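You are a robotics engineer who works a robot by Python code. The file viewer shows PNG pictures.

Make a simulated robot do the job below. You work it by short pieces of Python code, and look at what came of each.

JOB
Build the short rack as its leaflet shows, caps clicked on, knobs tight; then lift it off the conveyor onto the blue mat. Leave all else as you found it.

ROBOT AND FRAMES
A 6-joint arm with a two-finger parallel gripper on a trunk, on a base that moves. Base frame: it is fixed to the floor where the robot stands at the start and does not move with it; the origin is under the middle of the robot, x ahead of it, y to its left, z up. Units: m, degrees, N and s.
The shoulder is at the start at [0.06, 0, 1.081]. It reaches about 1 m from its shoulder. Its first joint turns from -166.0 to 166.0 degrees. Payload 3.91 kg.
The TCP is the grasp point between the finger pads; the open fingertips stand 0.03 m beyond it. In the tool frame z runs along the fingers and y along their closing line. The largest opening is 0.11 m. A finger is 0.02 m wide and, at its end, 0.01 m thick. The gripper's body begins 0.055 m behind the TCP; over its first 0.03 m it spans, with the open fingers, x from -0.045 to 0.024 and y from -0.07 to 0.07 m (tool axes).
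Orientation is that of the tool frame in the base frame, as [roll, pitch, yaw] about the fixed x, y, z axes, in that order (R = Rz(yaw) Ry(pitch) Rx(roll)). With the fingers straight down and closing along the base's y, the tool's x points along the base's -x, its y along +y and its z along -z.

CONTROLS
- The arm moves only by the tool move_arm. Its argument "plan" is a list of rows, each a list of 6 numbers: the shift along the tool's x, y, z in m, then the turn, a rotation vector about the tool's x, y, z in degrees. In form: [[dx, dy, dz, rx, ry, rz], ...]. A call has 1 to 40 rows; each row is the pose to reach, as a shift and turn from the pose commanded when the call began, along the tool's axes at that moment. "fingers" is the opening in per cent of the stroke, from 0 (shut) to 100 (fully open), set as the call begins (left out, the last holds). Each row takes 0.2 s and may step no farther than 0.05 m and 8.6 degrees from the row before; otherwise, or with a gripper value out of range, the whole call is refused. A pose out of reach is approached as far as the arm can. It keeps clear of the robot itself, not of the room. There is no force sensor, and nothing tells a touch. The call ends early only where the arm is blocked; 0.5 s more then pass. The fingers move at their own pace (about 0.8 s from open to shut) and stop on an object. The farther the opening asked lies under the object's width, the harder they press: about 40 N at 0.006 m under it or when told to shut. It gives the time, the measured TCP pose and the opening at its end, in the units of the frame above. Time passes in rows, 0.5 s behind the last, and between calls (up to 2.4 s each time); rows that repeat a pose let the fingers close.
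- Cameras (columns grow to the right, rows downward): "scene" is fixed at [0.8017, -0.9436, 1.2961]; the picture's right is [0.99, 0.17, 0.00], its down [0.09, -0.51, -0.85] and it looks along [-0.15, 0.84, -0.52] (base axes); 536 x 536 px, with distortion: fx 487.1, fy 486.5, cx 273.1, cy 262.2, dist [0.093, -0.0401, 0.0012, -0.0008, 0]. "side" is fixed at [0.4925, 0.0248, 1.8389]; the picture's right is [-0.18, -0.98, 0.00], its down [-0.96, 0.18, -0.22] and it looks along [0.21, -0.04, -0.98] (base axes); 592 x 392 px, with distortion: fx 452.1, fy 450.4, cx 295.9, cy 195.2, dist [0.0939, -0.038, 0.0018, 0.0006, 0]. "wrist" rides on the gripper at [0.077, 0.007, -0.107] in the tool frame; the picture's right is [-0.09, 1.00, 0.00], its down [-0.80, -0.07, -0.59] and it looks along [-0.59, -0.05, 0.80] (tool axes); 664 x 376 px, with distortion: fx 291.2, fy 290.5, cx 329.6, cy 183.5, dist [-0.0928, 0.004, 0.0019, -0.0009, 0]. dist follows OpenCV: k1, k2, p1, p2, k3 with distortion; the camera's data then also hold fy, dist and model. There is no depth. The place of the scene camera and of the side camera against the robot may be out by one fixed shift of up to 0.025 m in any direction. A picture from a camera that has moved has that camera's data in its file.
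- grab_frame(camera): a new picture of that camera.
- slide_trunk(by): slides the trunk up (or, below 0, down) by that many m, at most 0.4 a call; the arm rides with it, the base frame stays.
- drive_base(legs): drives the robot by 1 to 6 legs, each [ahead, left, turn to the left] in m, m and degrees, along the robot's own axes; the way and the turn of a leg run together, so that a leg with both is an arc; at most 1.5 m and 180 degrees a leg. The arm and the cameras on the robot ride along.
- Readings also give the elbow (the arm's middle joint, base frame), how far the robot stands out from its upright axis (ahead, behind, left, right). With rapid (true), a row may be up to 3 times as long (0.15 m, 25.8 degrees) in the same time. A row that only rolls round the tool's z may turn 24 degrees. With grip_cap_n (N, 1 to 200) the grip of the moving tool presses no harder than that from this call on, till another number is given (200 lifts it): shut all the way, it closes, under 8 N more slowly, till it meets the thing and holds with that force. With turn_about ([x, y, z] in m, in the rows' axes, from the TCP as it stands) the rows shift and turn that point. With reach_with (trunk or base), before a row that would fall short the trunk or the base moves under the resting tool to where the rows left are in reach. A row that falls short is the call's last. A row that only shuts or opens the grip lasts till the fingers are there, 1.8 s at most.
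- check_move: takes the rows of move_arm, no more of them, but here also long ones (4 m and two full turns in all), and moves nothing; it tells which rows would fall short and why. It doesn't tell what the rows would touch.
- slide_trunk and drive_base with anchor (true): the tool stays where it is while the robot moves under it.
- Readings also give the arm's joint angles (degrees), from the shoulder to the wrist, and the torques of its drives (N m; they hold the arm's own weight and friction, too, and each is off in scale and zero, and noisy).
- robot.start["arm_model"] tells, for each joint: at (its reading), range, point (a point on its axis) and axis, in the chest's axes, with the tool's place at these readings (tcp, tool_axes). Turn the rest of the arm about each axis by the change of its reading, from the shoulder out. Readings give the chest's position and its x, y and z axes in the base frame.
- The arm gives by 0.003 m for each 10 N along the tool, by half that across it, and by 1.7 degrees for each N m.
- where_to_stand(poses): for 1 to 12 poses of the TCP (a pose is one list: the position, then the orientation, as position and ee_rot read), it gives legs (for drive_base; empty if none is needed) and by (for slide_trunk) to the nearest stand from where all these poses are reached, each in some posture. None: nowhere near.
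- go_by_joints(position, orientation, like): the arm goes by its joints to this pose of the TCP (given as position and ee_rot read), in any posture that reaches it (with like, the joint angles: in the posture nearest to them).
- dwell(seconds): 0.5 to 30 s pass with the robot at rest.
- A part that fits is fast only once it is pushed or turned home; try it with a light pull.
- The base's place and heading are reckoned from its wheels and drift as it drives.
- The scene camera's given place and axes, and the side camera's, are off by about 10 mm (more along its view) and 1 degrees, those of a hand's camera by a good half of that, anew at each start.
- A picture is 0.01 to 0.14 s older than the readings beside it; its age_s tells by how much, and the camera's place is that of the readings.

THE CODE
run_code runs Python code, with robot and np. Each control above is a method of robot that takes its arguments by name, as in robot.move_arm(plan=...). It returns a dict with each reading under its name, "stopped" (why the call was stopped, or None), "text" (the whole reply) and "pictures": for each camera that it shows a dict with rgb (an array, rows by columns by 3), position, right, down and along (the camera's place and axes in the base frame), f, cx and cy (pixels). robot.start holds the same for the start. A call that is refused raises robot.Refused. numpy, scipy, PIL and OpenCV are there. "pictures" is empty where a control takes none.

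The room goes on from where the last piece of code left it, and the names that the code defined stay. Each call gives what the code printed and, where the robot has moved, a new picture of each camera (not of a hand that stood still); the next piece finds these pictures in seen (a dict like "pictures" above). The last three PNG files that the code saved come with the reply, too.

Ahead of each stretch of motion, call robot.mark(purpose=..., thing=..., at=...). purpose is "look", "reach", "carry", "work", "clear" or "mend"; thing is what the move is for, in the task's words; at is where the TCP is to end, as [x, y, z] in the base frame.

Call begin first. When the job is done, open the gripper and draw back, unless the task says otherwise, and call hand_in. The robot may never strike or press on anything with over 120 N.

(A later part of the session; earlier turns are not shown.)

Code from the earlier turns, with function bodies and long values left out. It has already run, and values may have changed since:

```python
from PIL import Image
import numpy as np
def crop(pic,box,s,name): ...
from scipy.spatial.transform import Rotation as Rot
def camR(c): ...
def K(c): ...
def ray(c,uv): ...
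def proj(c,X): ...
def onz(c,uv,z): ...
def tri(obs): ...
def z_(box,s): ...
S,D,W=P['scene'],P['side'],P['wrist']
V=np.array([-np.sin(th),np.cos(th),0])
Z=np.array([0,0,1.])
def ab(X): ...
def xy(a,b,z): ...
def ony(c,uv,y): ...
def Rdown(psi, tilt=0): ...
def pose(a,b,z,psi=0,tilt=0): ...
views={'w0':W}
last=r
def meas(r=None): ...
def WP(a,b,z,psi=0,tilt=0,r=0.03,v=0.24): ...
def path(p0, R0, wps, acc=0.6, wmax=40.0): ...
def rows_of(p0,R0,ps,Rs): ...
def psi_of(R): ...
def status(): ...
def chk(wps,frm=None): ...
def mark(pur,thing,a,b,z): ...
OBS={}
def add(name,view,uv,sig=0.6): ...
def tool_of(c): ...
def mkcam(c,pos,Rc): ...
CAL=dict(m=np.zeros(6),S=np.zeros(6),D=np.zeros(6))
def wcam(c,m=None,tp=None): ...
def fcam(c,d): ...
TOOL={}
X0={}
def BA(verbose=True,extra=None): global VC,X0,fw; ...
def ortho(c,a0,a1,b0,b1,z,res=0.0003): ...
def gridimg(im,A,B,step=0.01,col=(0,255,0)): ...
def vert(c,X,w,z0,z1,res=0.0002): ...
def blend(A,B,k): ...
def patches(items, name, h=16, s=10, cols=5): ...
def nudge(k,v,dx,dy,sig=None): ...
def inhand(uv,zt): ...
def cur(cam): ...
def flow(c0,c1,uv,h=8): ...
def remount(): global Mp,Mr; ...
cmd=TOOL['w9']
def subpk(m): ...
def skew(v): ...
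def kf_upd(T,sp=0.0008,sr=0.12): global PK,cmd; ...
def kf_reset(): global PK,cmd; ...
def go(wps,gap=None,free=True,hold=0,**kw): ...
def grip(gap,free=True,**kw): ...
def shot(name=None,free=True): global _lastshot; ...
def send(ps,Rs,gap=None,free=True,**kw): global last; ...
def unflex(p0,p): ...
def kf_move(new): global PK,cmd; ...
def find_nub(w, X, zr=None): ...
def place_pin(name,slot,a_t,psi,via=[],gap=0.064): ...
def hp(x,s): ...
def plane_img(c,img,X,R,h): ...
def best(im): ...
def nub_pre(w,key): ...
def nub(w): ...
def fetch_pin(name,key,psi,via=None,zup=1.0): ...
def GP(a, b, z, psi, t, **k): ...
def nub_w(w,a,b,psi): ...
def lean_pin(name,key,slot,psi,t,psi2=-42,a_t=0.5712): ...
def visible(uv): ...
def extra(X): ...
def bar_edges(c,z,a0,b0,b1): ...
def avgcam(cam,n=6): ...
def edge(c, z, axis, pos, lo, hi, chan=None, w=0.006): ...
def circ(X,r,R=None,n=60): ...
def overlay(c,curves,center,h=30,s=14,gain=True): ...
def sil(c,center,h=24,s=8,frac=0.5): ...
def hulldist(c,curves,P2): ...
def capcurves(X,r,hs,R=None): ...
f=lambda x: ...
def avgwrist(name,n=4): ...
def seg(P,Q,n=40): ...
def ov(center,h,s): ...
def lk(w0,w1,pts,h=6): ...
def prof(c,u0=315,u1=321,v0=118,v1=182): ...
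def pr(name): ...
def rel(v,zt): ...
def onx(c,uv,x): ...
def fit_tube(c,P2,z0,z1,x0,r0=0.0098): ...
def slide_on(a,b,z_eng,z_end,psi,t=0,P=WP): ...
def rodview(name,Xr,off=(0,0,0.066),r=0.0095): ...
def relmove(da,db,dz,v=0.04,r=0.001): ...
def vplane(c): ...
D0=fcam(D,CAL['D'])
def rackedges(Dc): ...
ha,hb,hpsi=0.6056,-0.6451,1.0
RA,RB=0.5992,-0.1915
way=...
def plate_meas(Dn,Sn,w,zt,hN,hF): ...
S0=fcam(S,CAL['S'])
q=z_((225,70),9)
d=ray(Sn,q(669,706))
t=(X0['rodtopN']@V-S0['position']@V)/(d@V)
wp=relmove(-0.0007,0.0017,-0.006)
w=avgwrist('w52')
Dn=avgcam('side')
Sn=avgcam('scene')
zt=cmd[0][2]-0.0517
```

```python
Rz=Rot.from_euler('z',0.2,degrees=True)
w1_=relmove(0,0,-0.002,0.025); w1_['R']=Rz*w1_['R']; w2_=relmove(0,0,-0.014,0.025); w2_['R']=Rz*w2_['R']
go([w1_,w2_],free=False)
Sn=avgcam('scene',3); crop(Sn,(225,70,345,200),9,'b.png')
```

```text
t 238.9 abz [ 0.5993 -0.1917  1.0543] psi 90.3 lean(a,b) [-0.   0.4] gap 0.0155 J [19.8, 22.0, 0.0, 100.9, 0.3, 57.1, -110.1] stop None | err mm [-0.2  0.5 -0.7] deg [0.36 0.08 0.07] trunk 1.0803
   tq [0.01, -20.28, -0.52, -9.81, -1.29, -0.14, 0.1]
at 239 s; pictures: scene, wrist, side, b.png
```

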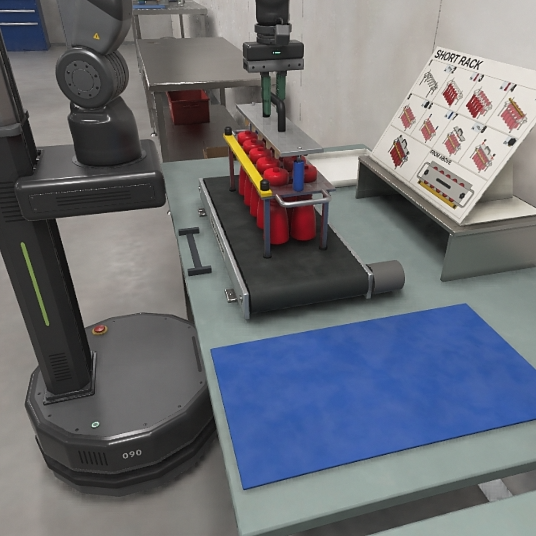

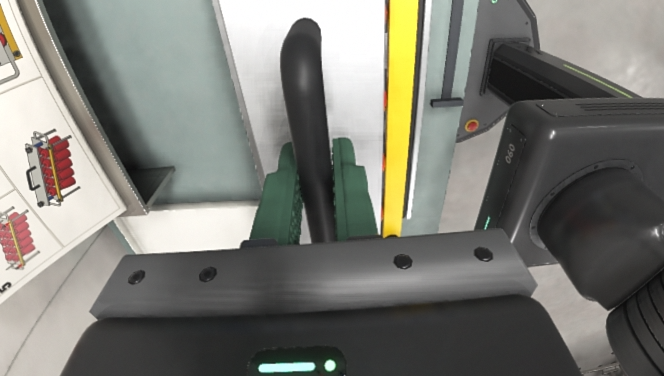

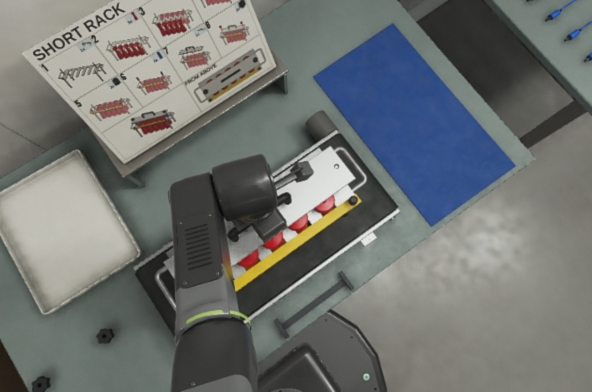

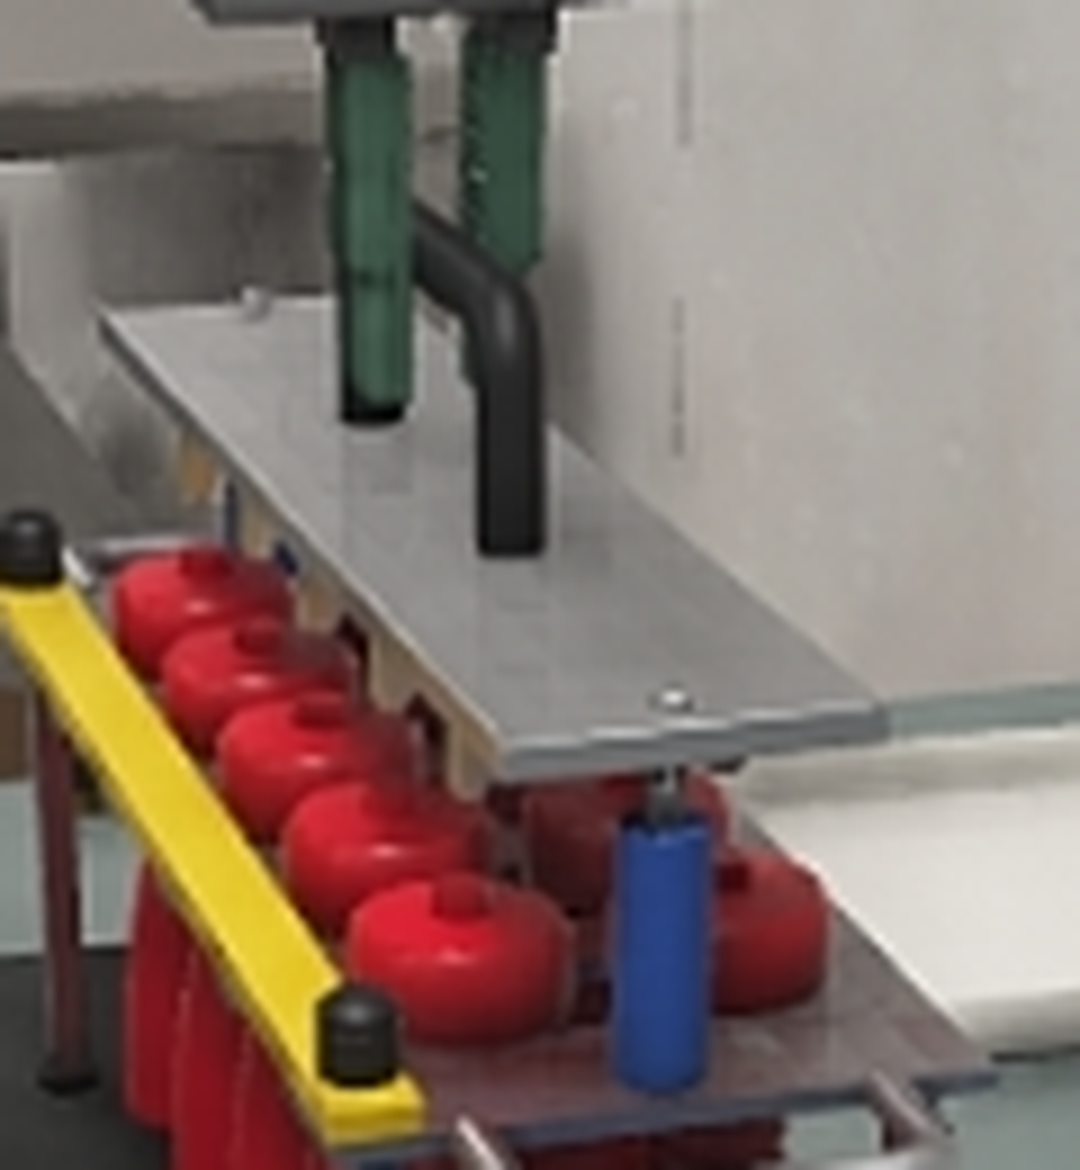

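```python
import inspect
print(ab(cmd[0]), psi_of(cmd[1]))
print({k:v for k,v in last.items() if k not in('pictures','text')})
```

```text
[ 0.5994 -0.1922  1.055 ] 90.22685946981866
{'stopped': None, 'clock': 238.9, 'position': [0.624, 0.0806, 1.0543], 'ee_rot': [-180.0, 0.4, -64.6], 'finger_gap': 0.0155, 'joint angles': [19.8, 22.0, 0.0, 100.9, 0.3, 57.1, -110.1], 'joint torques': [0.01, -20.28, -0.52, -9.81, -1.29, -0.14, 0.1], 'elbow': [0.3436, 0.1212, 1.4995], "joints allow a turn about the tool's z of": [280.0, -60.0], 'trunk travel left (down, up)': [-0.496, 0.044], 'robot x, y, heading': [0.173, 0.0828, 25.2], 'stands out': [0.482, 0.28, 0.28, 0.297], 'chest position': [0.1749, 0.0807, 1.0803], 'chest axes': [[0.9042, 0.4271, -0.001], [-0.4271, 0.9042, 0.0007], [0.0012, -0.0002, 1.0]]}
at 239 s; pictures: none, as the robot has not moved
```

```python
mark('carry','top plate',0.5994,-0.192,1.040)
go([relmove(0,0,-0.015,0.025)],free=False)
print(ab(meas()[0]),ab(cmd[0]))
Sn=avgcam('scene',4); crop(Sn,(225,70,345,200),7,'a.png')
w=avgwrist('tp_down'); crop(w,(0,0,664,376),2,'b.png')
```

```text
t 239.8 abz [ 0.5982 -0.192   1.0409] psi 90.4 lean(a,b) [0.3 0.5] gap 0.0156 J [19.8, 23.3, 0.0, 101.8, 0.6, 54.9, -110.3] stop None | err mm [-1.2  0.2  0.9] deg [ 0.46 -0.21  0.17] trunk 1.0804
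   tq [-0.34, -18.54, -0.7, -7.11, -0.87, 0.01, 0.02]
[ 0.5982 -0.192   1.0409] [ 0.5994 -0.1922  1.04  ]
at 240 s; pictures: scene, wrist, side, a.png, b.png
```

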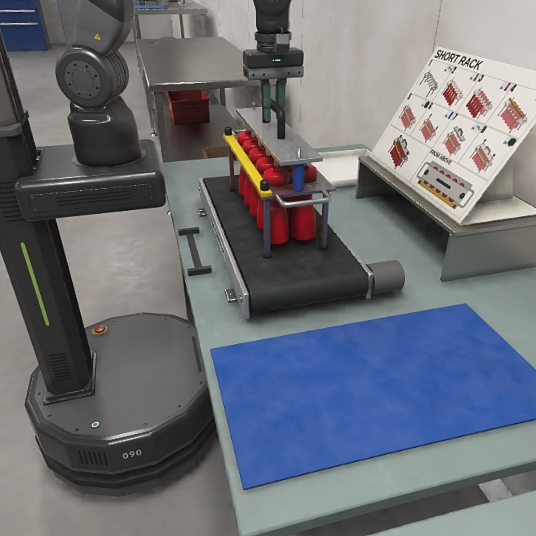

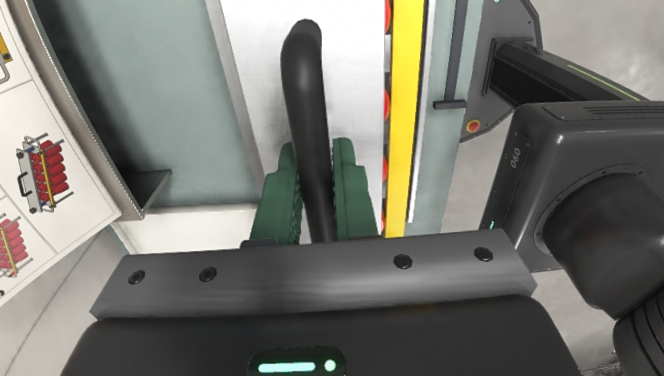

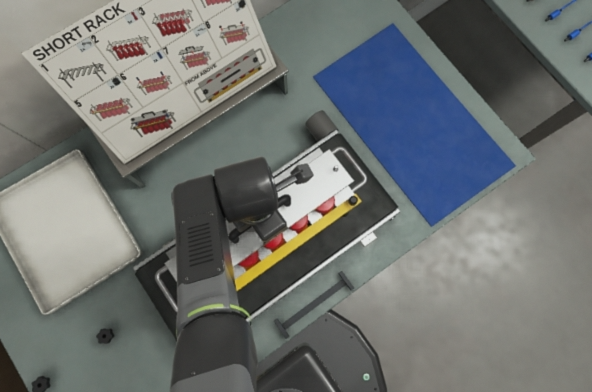

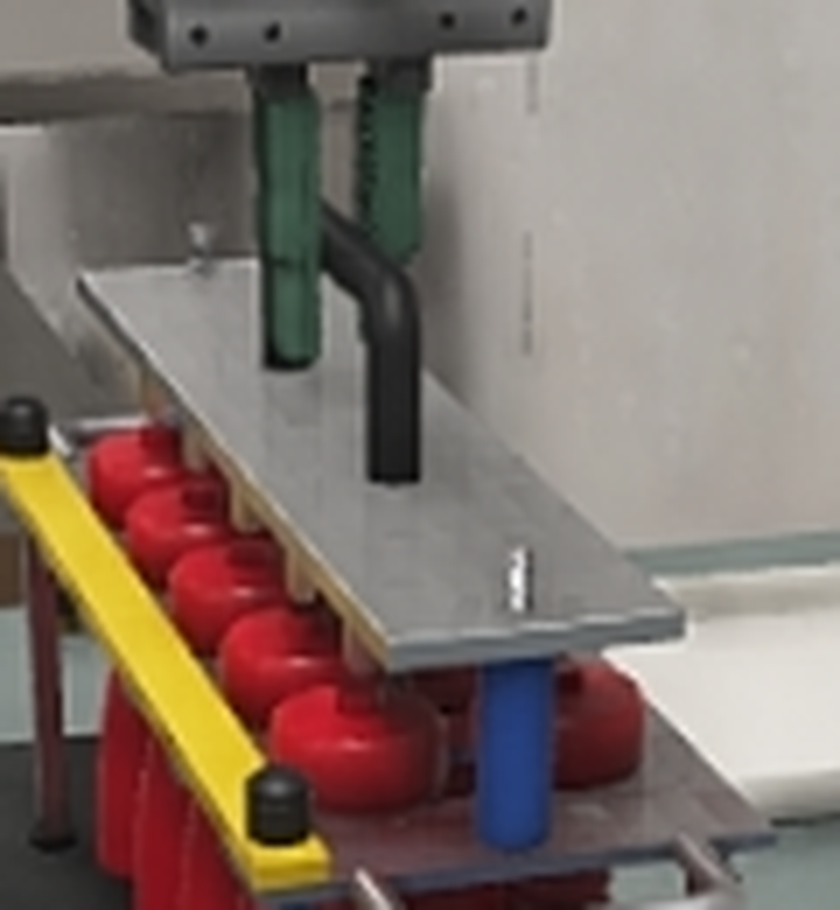

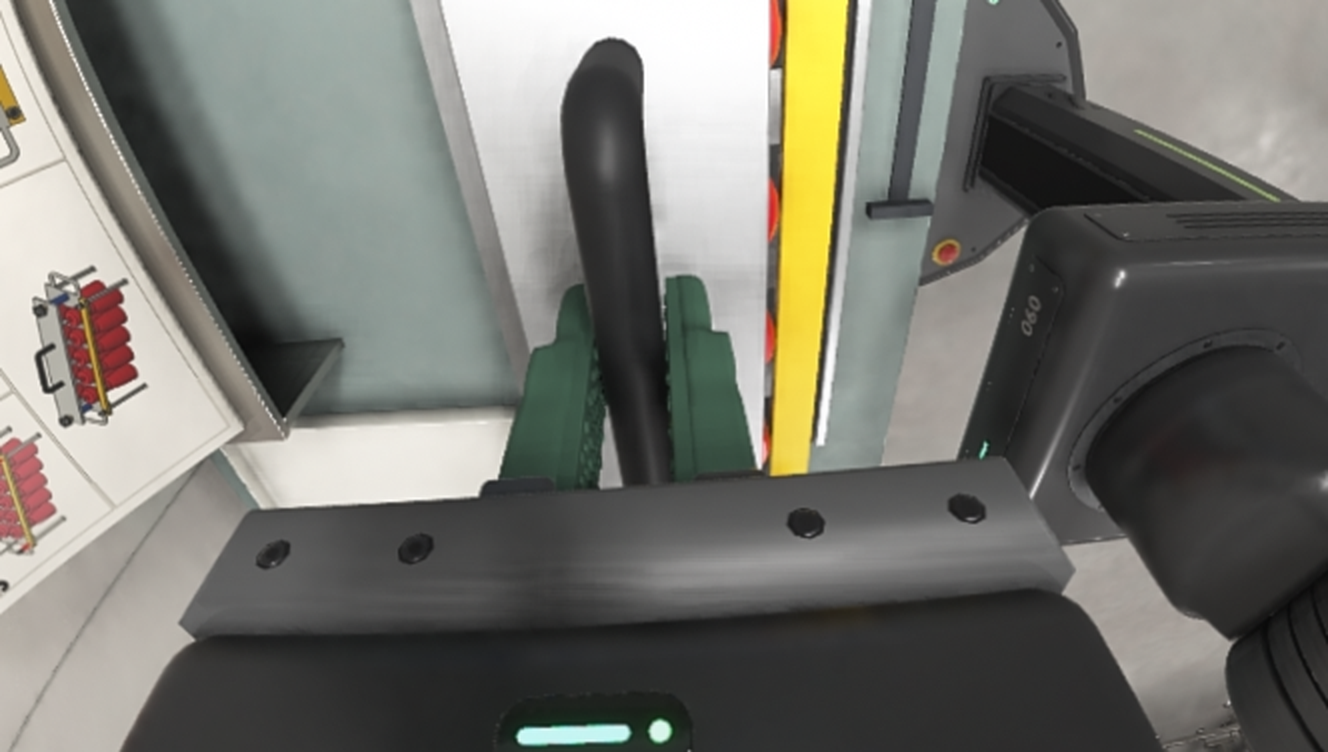

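```python
Sn=avgcam('scene',8); Dn=avgcam('side',8)
crop(Sn,(250,130,335,215),11,'a.png')
for k in ('k1','k2'): print(k,ab(X0[k]),proj(Dn,X0[k]))
T=[]
for nm in ('w24','w27'):
    c=wcam(views[nm],tp=TOOL[nm]); print(nm,ab(TOOL[nm][0]),psi_of(TOOL[nm][1]))
    row=[]
    for k in ('k1','k2'):
        uv=proj(c,X0[k])[0]; print(uv)
        row.append(overlay(c,[],uv,25,8))
    T.append(np.hstack(row))
T.append(np.hstack([overlay(Dn,[],proj(Dn,X0[k])[0],12.5 if 0 else 20,10) for k in ('k1','k2')]))
Image.fromarray(np.vstack(T)).save('b.png')
print(list(views.keys()))
```

```text
k1 [0.6327 0.2418 0.7415] [[103.4136 335.6651]]
k2 [0.6252 0.4038 0.7421] [[ 38.5943 385.0281]]
w24 [0.5735 0.3215 0.7839] 0.03402509807310458
[218.796  224.7202]
[444.9649 200.0075]
w27 [ 0.5347 -0.0166  0.9873] 0.02613223729965666
[514.6688 119.7874]
[616.2912 110.3898]
['w0', 'w1', 'w2', 'w3', 'w3b', 's3', 'S', 'D', 'w4', 'w5', 'w6', 'w7', 'w8', 'w9', 'w10', 'pl_second red pin', 'w11', 'pk_p5', 'pl_third red pin', 'pk_p7', 'pl_fourth red pin', 'pk_p3', 'pl_fifth red pin', 'w12', 'pk_p8', 'mo_sixth red pin', 'pl_sixth red pin', 'w13', 'pk_p6', 'mo_seventh red pin', 'pl_seventh red pin', 'pk_p9', 'mo_eighth red pin', 'pl_eighth red pin', 'w14', 'pk_p4', 'mo_ninth red pin', 'pl_ninth red pin', 'w15', 'pk_p10', 'mo_tenth red pin', 'pl_tenth red pin', 'w16', 'w17', 'w18', 'w19', 'w20', 'w21', 'w22', 'w23', 'w24', 'w25', 'w26', 'w27', 'w28', 'w29', 'w30', 'w31', 'w32', 'w33', 'w34', 'w35', 'c1', 'c2', 'c3', 'c4', 'c5', 'c6', 'c7', 'c8', 'c9', 'c10', 'w36', 'w37', 'w38', 'd1', 'd2', 'd3', 'd4', 'd5', 'w39', 'w40', 'w41', 'w42', 'w43', 'w44', 'w45', 'w46', 'w47', 'w48', 'w49', 'w50', 'w51', 'w52', 'tp_down']
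at 240 s; pictures: a.png, b.png
```

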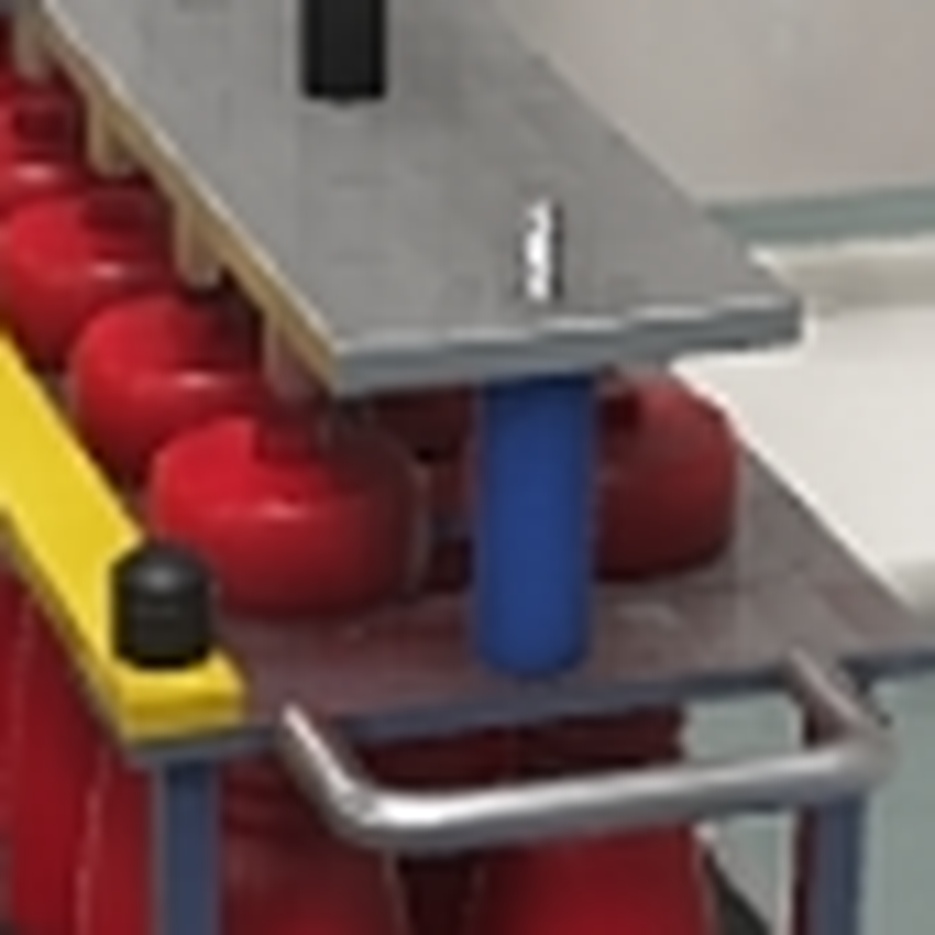

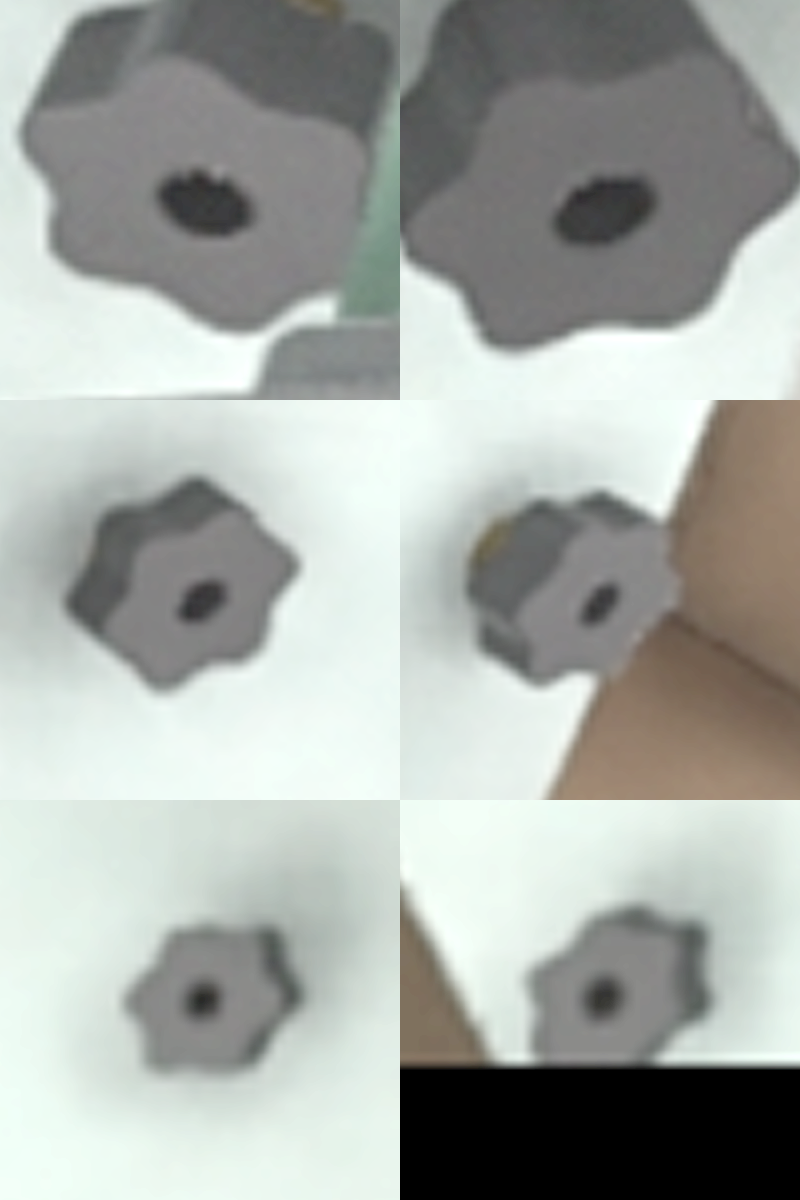

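```python
crop(S0,(100,60,536,330),2.2,'a.png')
```

```text
at 240 s; pictures: a.png
```

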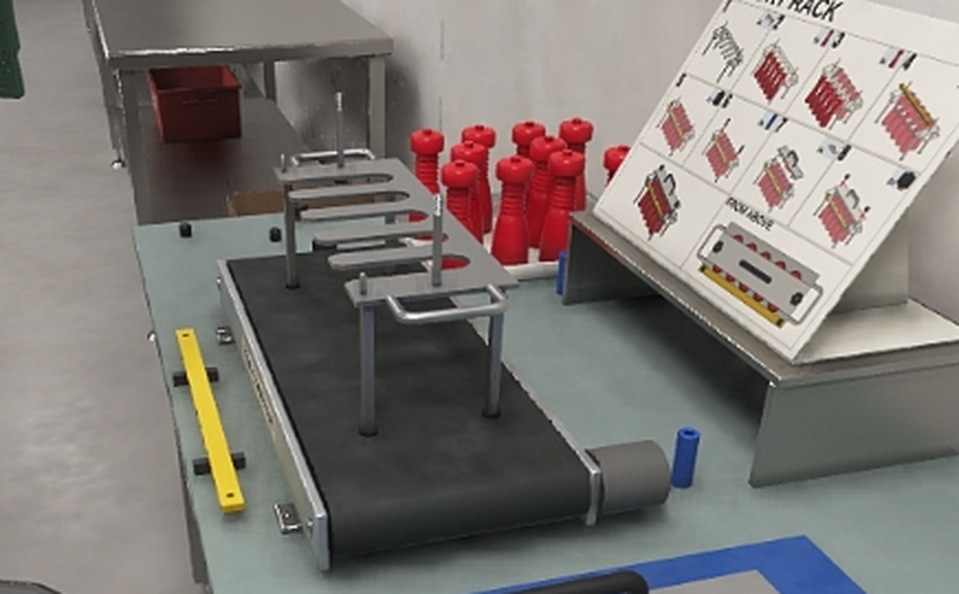

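```python
T=[]
cs=[wcam(views['w24'],tp=TOOL['w24']),wcam(views['w27'],tp=TOOL['w27']),Dn]
for k in ('k1','k2'):
    a,b,z=ab(X0[k]); row=[]
    for c in cs:
        im,A,B=ortho(c,a-0.035,a+0.035,b-0.035,b+0.035,z,0.00016)
        im=(255*np.clip(im/np.percentile(im,99),0,1)**0.6).astype(np.uint8)
        row.append(gridimg(im,A,B,0.01)[:436,:436])
    T.append(np.hstack(row))
Image.fromarray(np.vstack(T)).save('a.png')
crop(views['w24'],(150,100,520,300),3.5,'b.png')
```

```text
at 240 s; pictures: a.png, b.png
```

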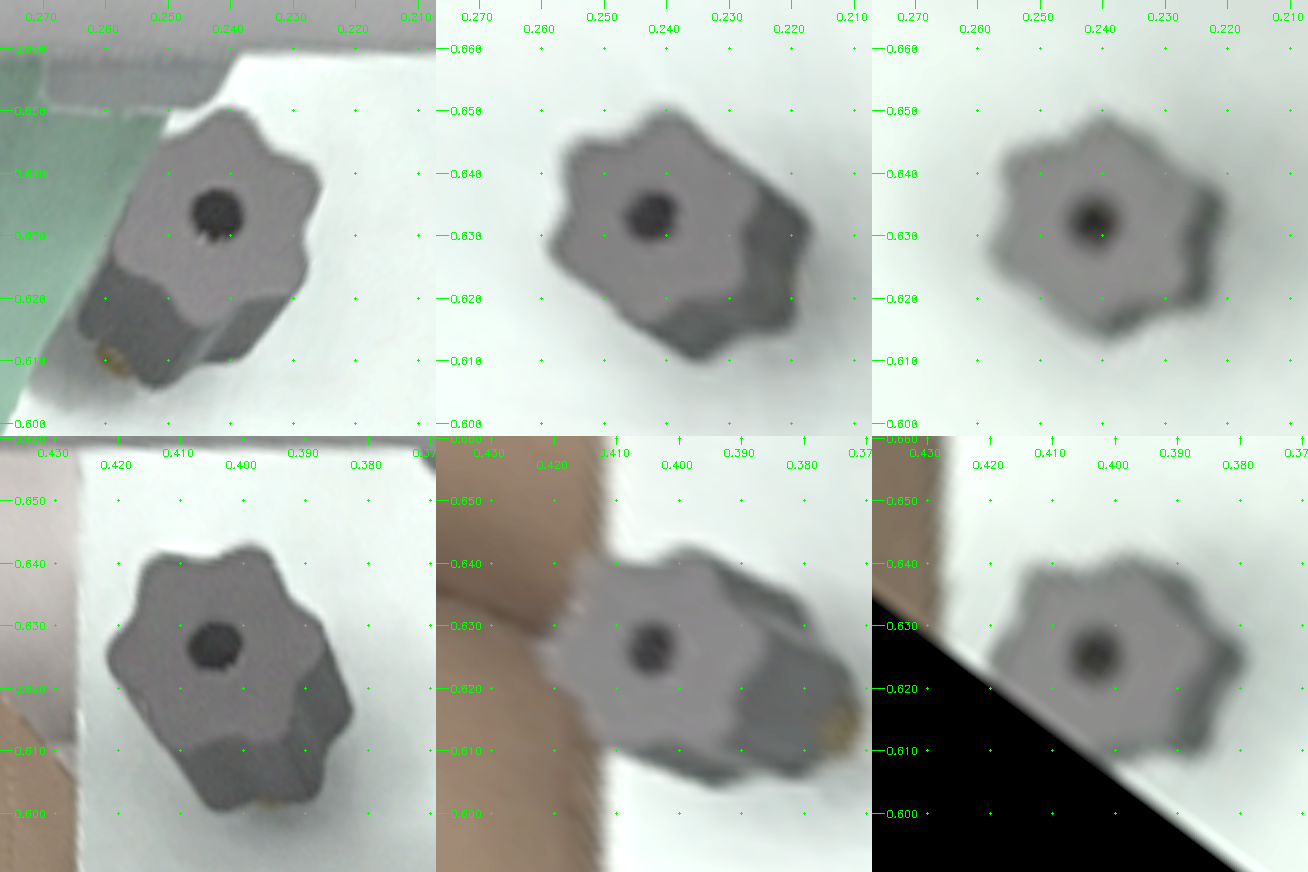

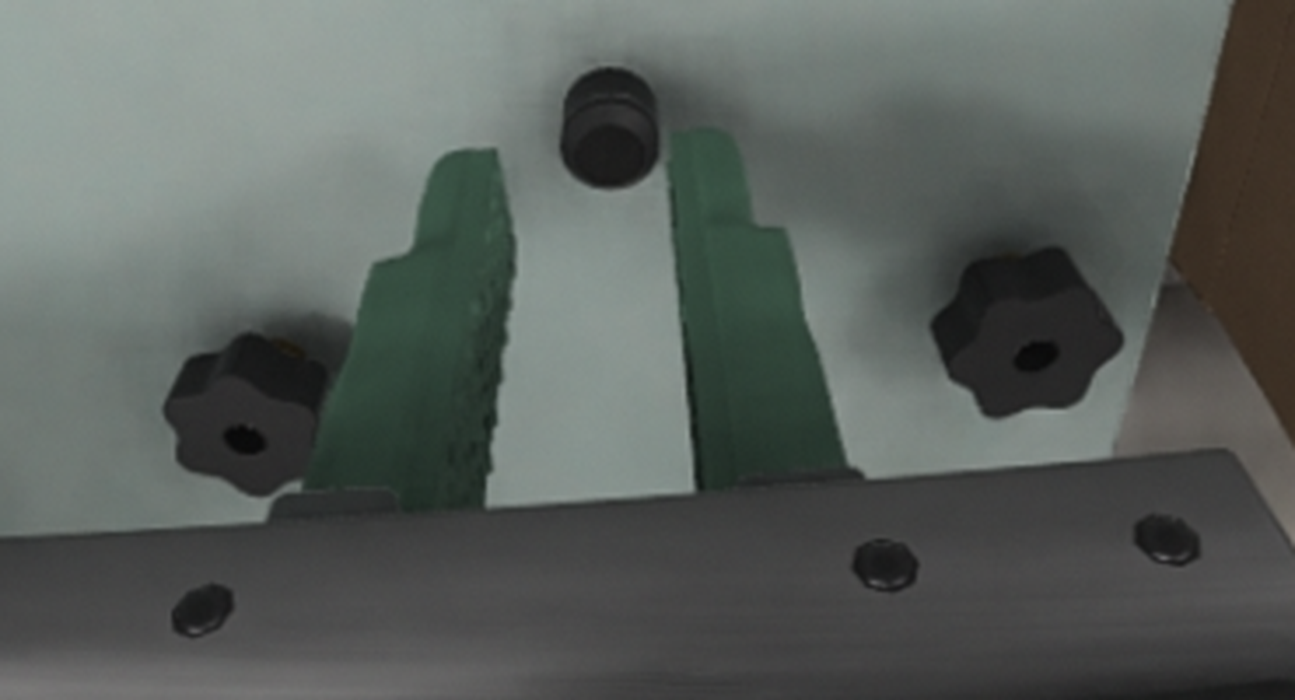

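```python
wps=[WP(0.5994,-0.175,1.10,90.2,r=0.035,v=0.15),WP(0.625,0.20,1.07,150,r=0.12,v=0.3),WP(0.6327,0.2418,0.86,170,r=0.04,v=0.26),WP(0.6327,0.2418,0.787,170,v=0.15)]
chk(wps)
mark('clear','top plate',0.5994,-0.175,1.10)
grip(0.047,free=False)
mark('reach','first star knob',0.6327,0.2418,0.753)
go(wps)
shot(); w=avgwrist('k1a'); c=wcam(w,tp=cmd)
a,b,z=ab(X0['k1'])
im,A,B=ortho(c,a-0.04,a+0.04,b-0.04,b+0.04,z,0.0001)
im=(255*np.clip(im/np.percentile(im,99),0,1)**0.6).astype(np.uint8)
Image.fromarray(gridimg(im,A,B,0.005)).save('a.png'); print(ab(cmd[0]),psi_of(cmd[1]))
```

```text
every row is in reach
t 240.6 abz [ 0.5982 -0.1903  1.0394] psi 90.3 lean(a,b) [-0.   0.1] gap 0.0467 J [19.5, 23.4, 0.0, 102.1, 0.1, 54.4, -109.7] stop None | err mm [-1.3  1.9 -0.6] deg [0.06 0.08 0.07] trunk 1.0803
   tq [-0.44, -17.12, -0.71, -6.92, -0.77, -0.03, 0.16]
Traceback (most recent call last):
  File "code81", line 6, in <module>
    go(wps)
    ~~^^^^^
  File "code25", line 25, in go
    return send(ps,Rs,gap,free,**kw)
  File "code27", line 8, in send
    last=robot.move_arm(plan=rows,**kw); kf_move((np.array(ps[-1]),Rs[-1])); status(); print('   tq',last['joint torques']); LOG.append((cmd,last))
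Refused: row 5 steps farther than a row can; nothing moved
at 241 s; pictures: scene, wrist, side
```

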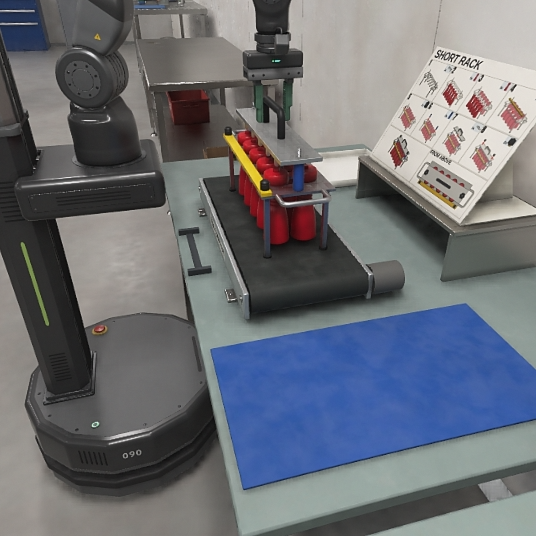

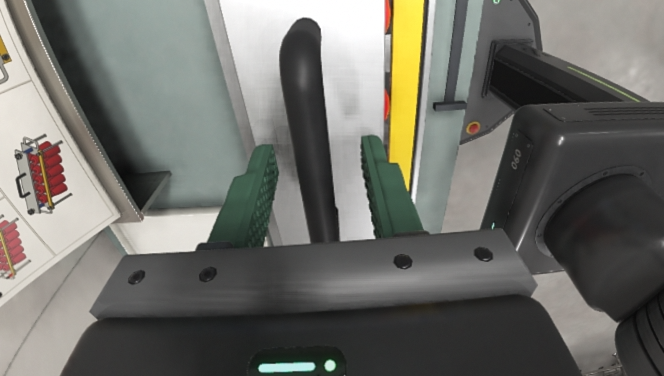

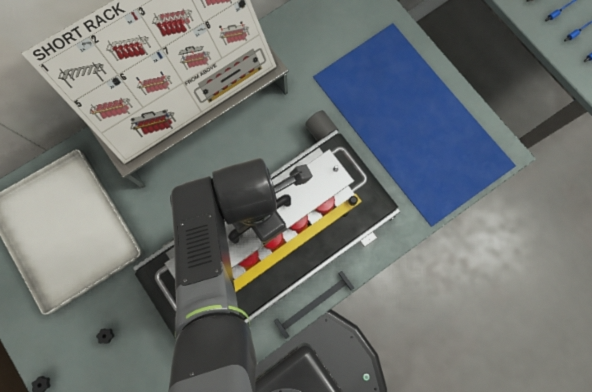

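```python
kf_upd(meas())
wps=[WP(0.5994,-0.175,1.10,90.2,r=0.035,v=0.15),WP(0.625,0.20,1.07,150,r=0.12),WP(0.6327,0.2418,0.86,170,r=0.04),WP(0.6327,0.2418,0.787,170,v=0.15)]
mark('reach','first star knob',0.6327,0.2418,0.753)
go(wps)
def knobview(name,X,s=0.0001):
    shot(); w=avgwrist(name); c=wcam(w,tp=cmd)
    a,b,z=ab(X)
    im,A,B=ortho(c,a-0.04,a+0.04,b-0.04,b+0.04,z,s)
    im=(255*np.clip(im/np.percentile(im,99),0,1)**0.6).astype(np.uint8)
    Image.fromarray(gridimg(im,A,B,0.005)).save('a.png'); print(ab(cmd[0]),psi_of(cmd[1]))
knobview('k1a',X0['k1'])
```

```text
t 245.3 abz [0.6324 0.2407 0.787 ] psi 169.9 lean(a,b) [-0.  -0.2] gap 0.0467 J [-40.6, 59.5, 0.0, 96.9, -0.2, 23.6, -129.0] stop None | err mm [-0.3 -1.1  0. ] deg [-0.2   0.03 -0.1 ] trunk 1.0801
   tq [0.33, -27.37, -0.57, -2.25, -0.31, -0.07, 0.1]
[0.6322 0.2415 0.7866] 169.99811959125475
at 245 s; pictures: scene, wrist, side, a.png
```

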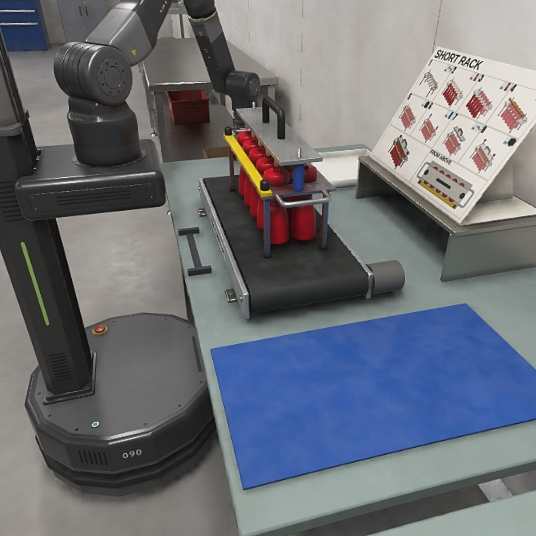

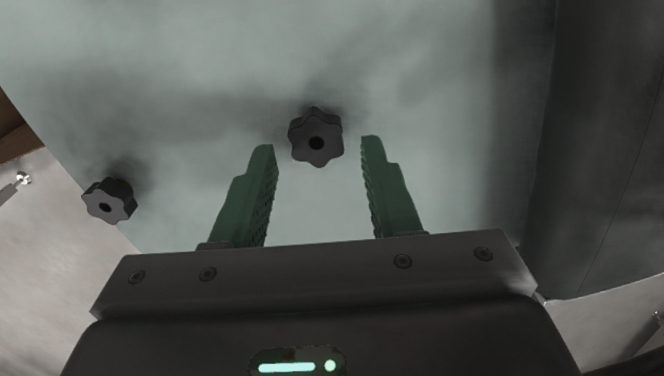

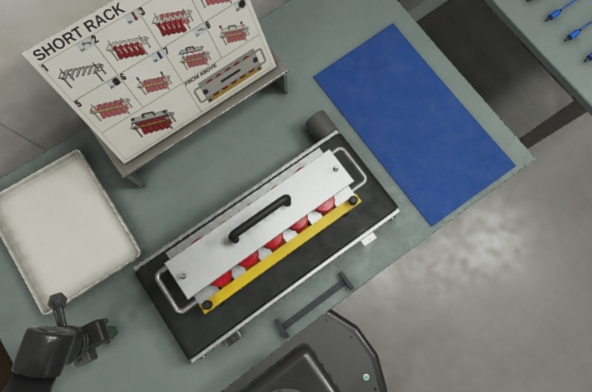

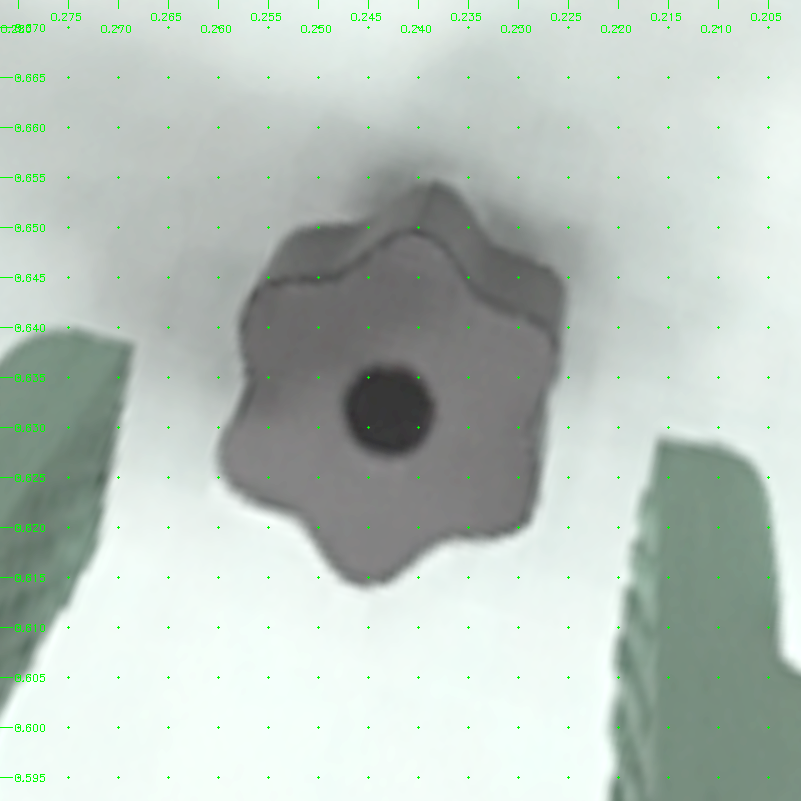

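```python
go([WP(0.6323,0.2426,0.770,172,r=0.008,v=0.07),WP(0.6323,0.2426,0.7535,172,v=0.06)])
grip(0.022,free=False)
w=avgwrist('k1g'); crop(w,(230,90,410,250),5,'a.png')
print(ab(cmd[0]))
```

```text
t 246.4 abz [0.632  0.2427 0.7529] psi 172.2 lean(a,b) [-0.1  0.3] gap 0.0467 J [-40.5, 64.1, 0.0, 95.4, 0.5, 20.3, -132.0] stop None | err mm [-0.3  0.1 -0.6] deg [0.31 0.06 0.2 ] trunk 1.0801
   tq [0.22, -27.12, -0.62, -2.16, -0.32, 0.12, 0.08]
t 247.1 abz [0.6316 0.242  0.7519] psi 172.2 lean(a,b) [-0.1  0.2] gap 0.0303 J [-40.5, 64.2, 0.0, 95.3, 0.5, 20.3, -132.0] stop None | err mm [-0.6 -0.6 -1.4] deg [0.15 0.06 0.16] trunk 1.0801
   tq [0.06, -27.25, -0.32, -2.13, -0.28, 0.03, 0.14]
[0.6322 0.2427 0.7533]
at 247 s; pictures: scene, wrist, side, a.png
```

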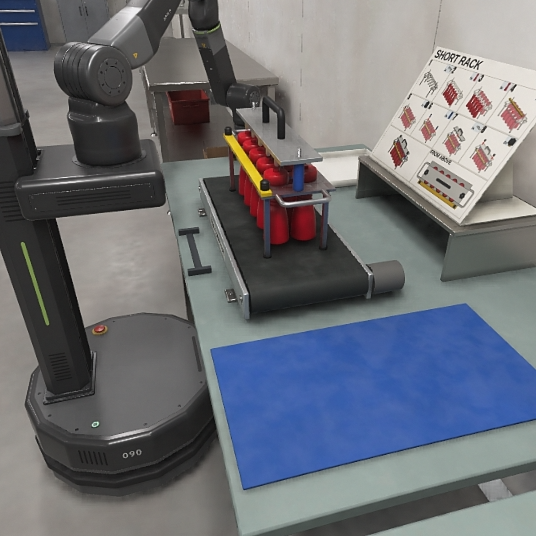

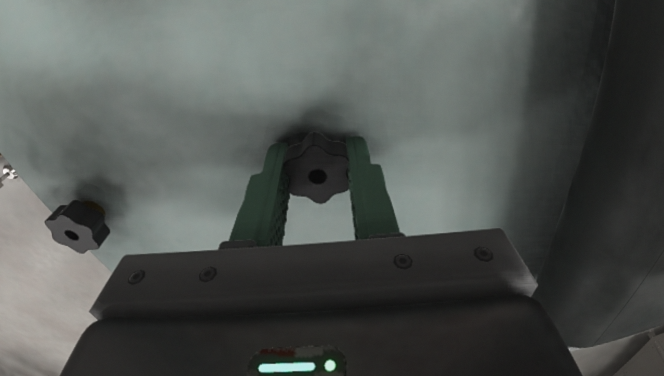

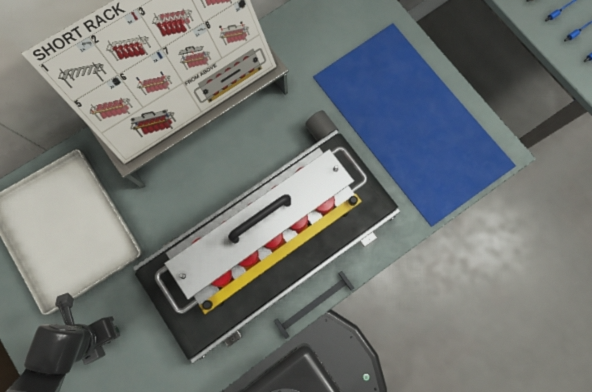

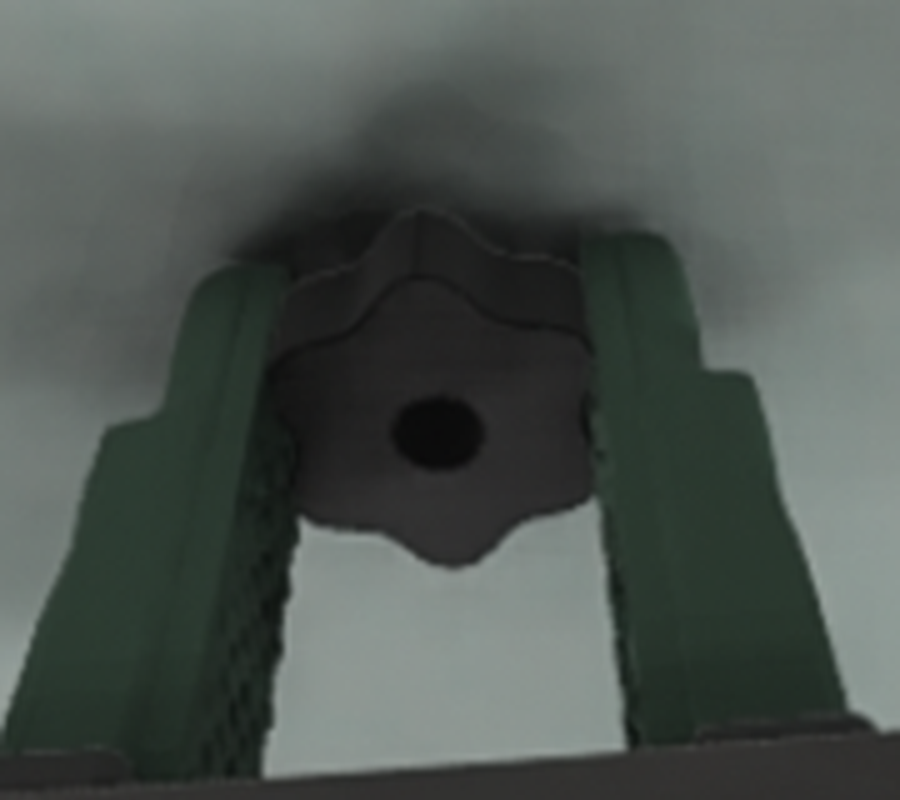

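```python
mark('carry','first star knob',0.599,-0.0163,1.03)
go([WP(0.632,0.2427,0.84,172,r=0.05,v=0.2),WP(0.618,0.16,1.078,171,r=0.08),WP(0.599,-0.0163,1.078,170,r=0.025),WP(0.599,-0.0163,1.050,170,v=0.08)])
def knobrod(name,Xr,off=(0,0,0.0108),hb=0.0353):
    shot(); w=avgwrist(name); c=wcam(w,tp=cmd); Xt=cmd[0]+cmd[1].apply(off); Xb=cmd[0]+cmd[1].apply([off[0],off[1],hb]); print('knob top',ab(Xt),'hub',ab(Xb),'rod',ab(Xr))
    t1=overlay(c,[np.vstack([circ(Xt,0.0045),circ(Xt,0.0178)]),np.vstack([circ(Xr,0.0036),circ(Xr-0.0167*Z,0.0045)])],proj(c,Xb)[0],50,9)
    Sn=avgcam('scene',6); t2=overlay(Sn,[circ(Xb,0.008),np.vstack([circ(Xr,0.003),circ(Xr-0.0167*Z,0.004)])],proj(Sn,Xr)[0],18,25)
    Image.fromarray(t1).save('a.png'); Image.fromarray(t2).save('b.png')
    Image.fromarray(overlay(c,[],proj(c,Xb)[0],50,9)).save('c.png')
knobrod('k1b',X0['rodtopF'])
```

```text
t 250.9 abz [ 0.5966 -0.0166  1.05  ] psi 170.0 lean(a,b) [-0.1 -0.1] gap 0.0302 J [-8.0, 16.8, 0.0, 109.0, -0.1, 54.3, -161.7] stop None | err mm [-2.4 -0.3  0. ] deg [-0.08  0.12  0.  ] trunk 1.081
   tq [0.06, -13.07, -0.51, -7.16, -0.73, -0.01, 0.12]
knob top [ 0.5968 -0.0159  1.0388] hub [ 0.5968 -0.0159  1.0143] rod [ 0.5994 -0.0163  1.0047]
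at 251 s; pictures: scene, wrist, side, a.png, b.png, c.png
```

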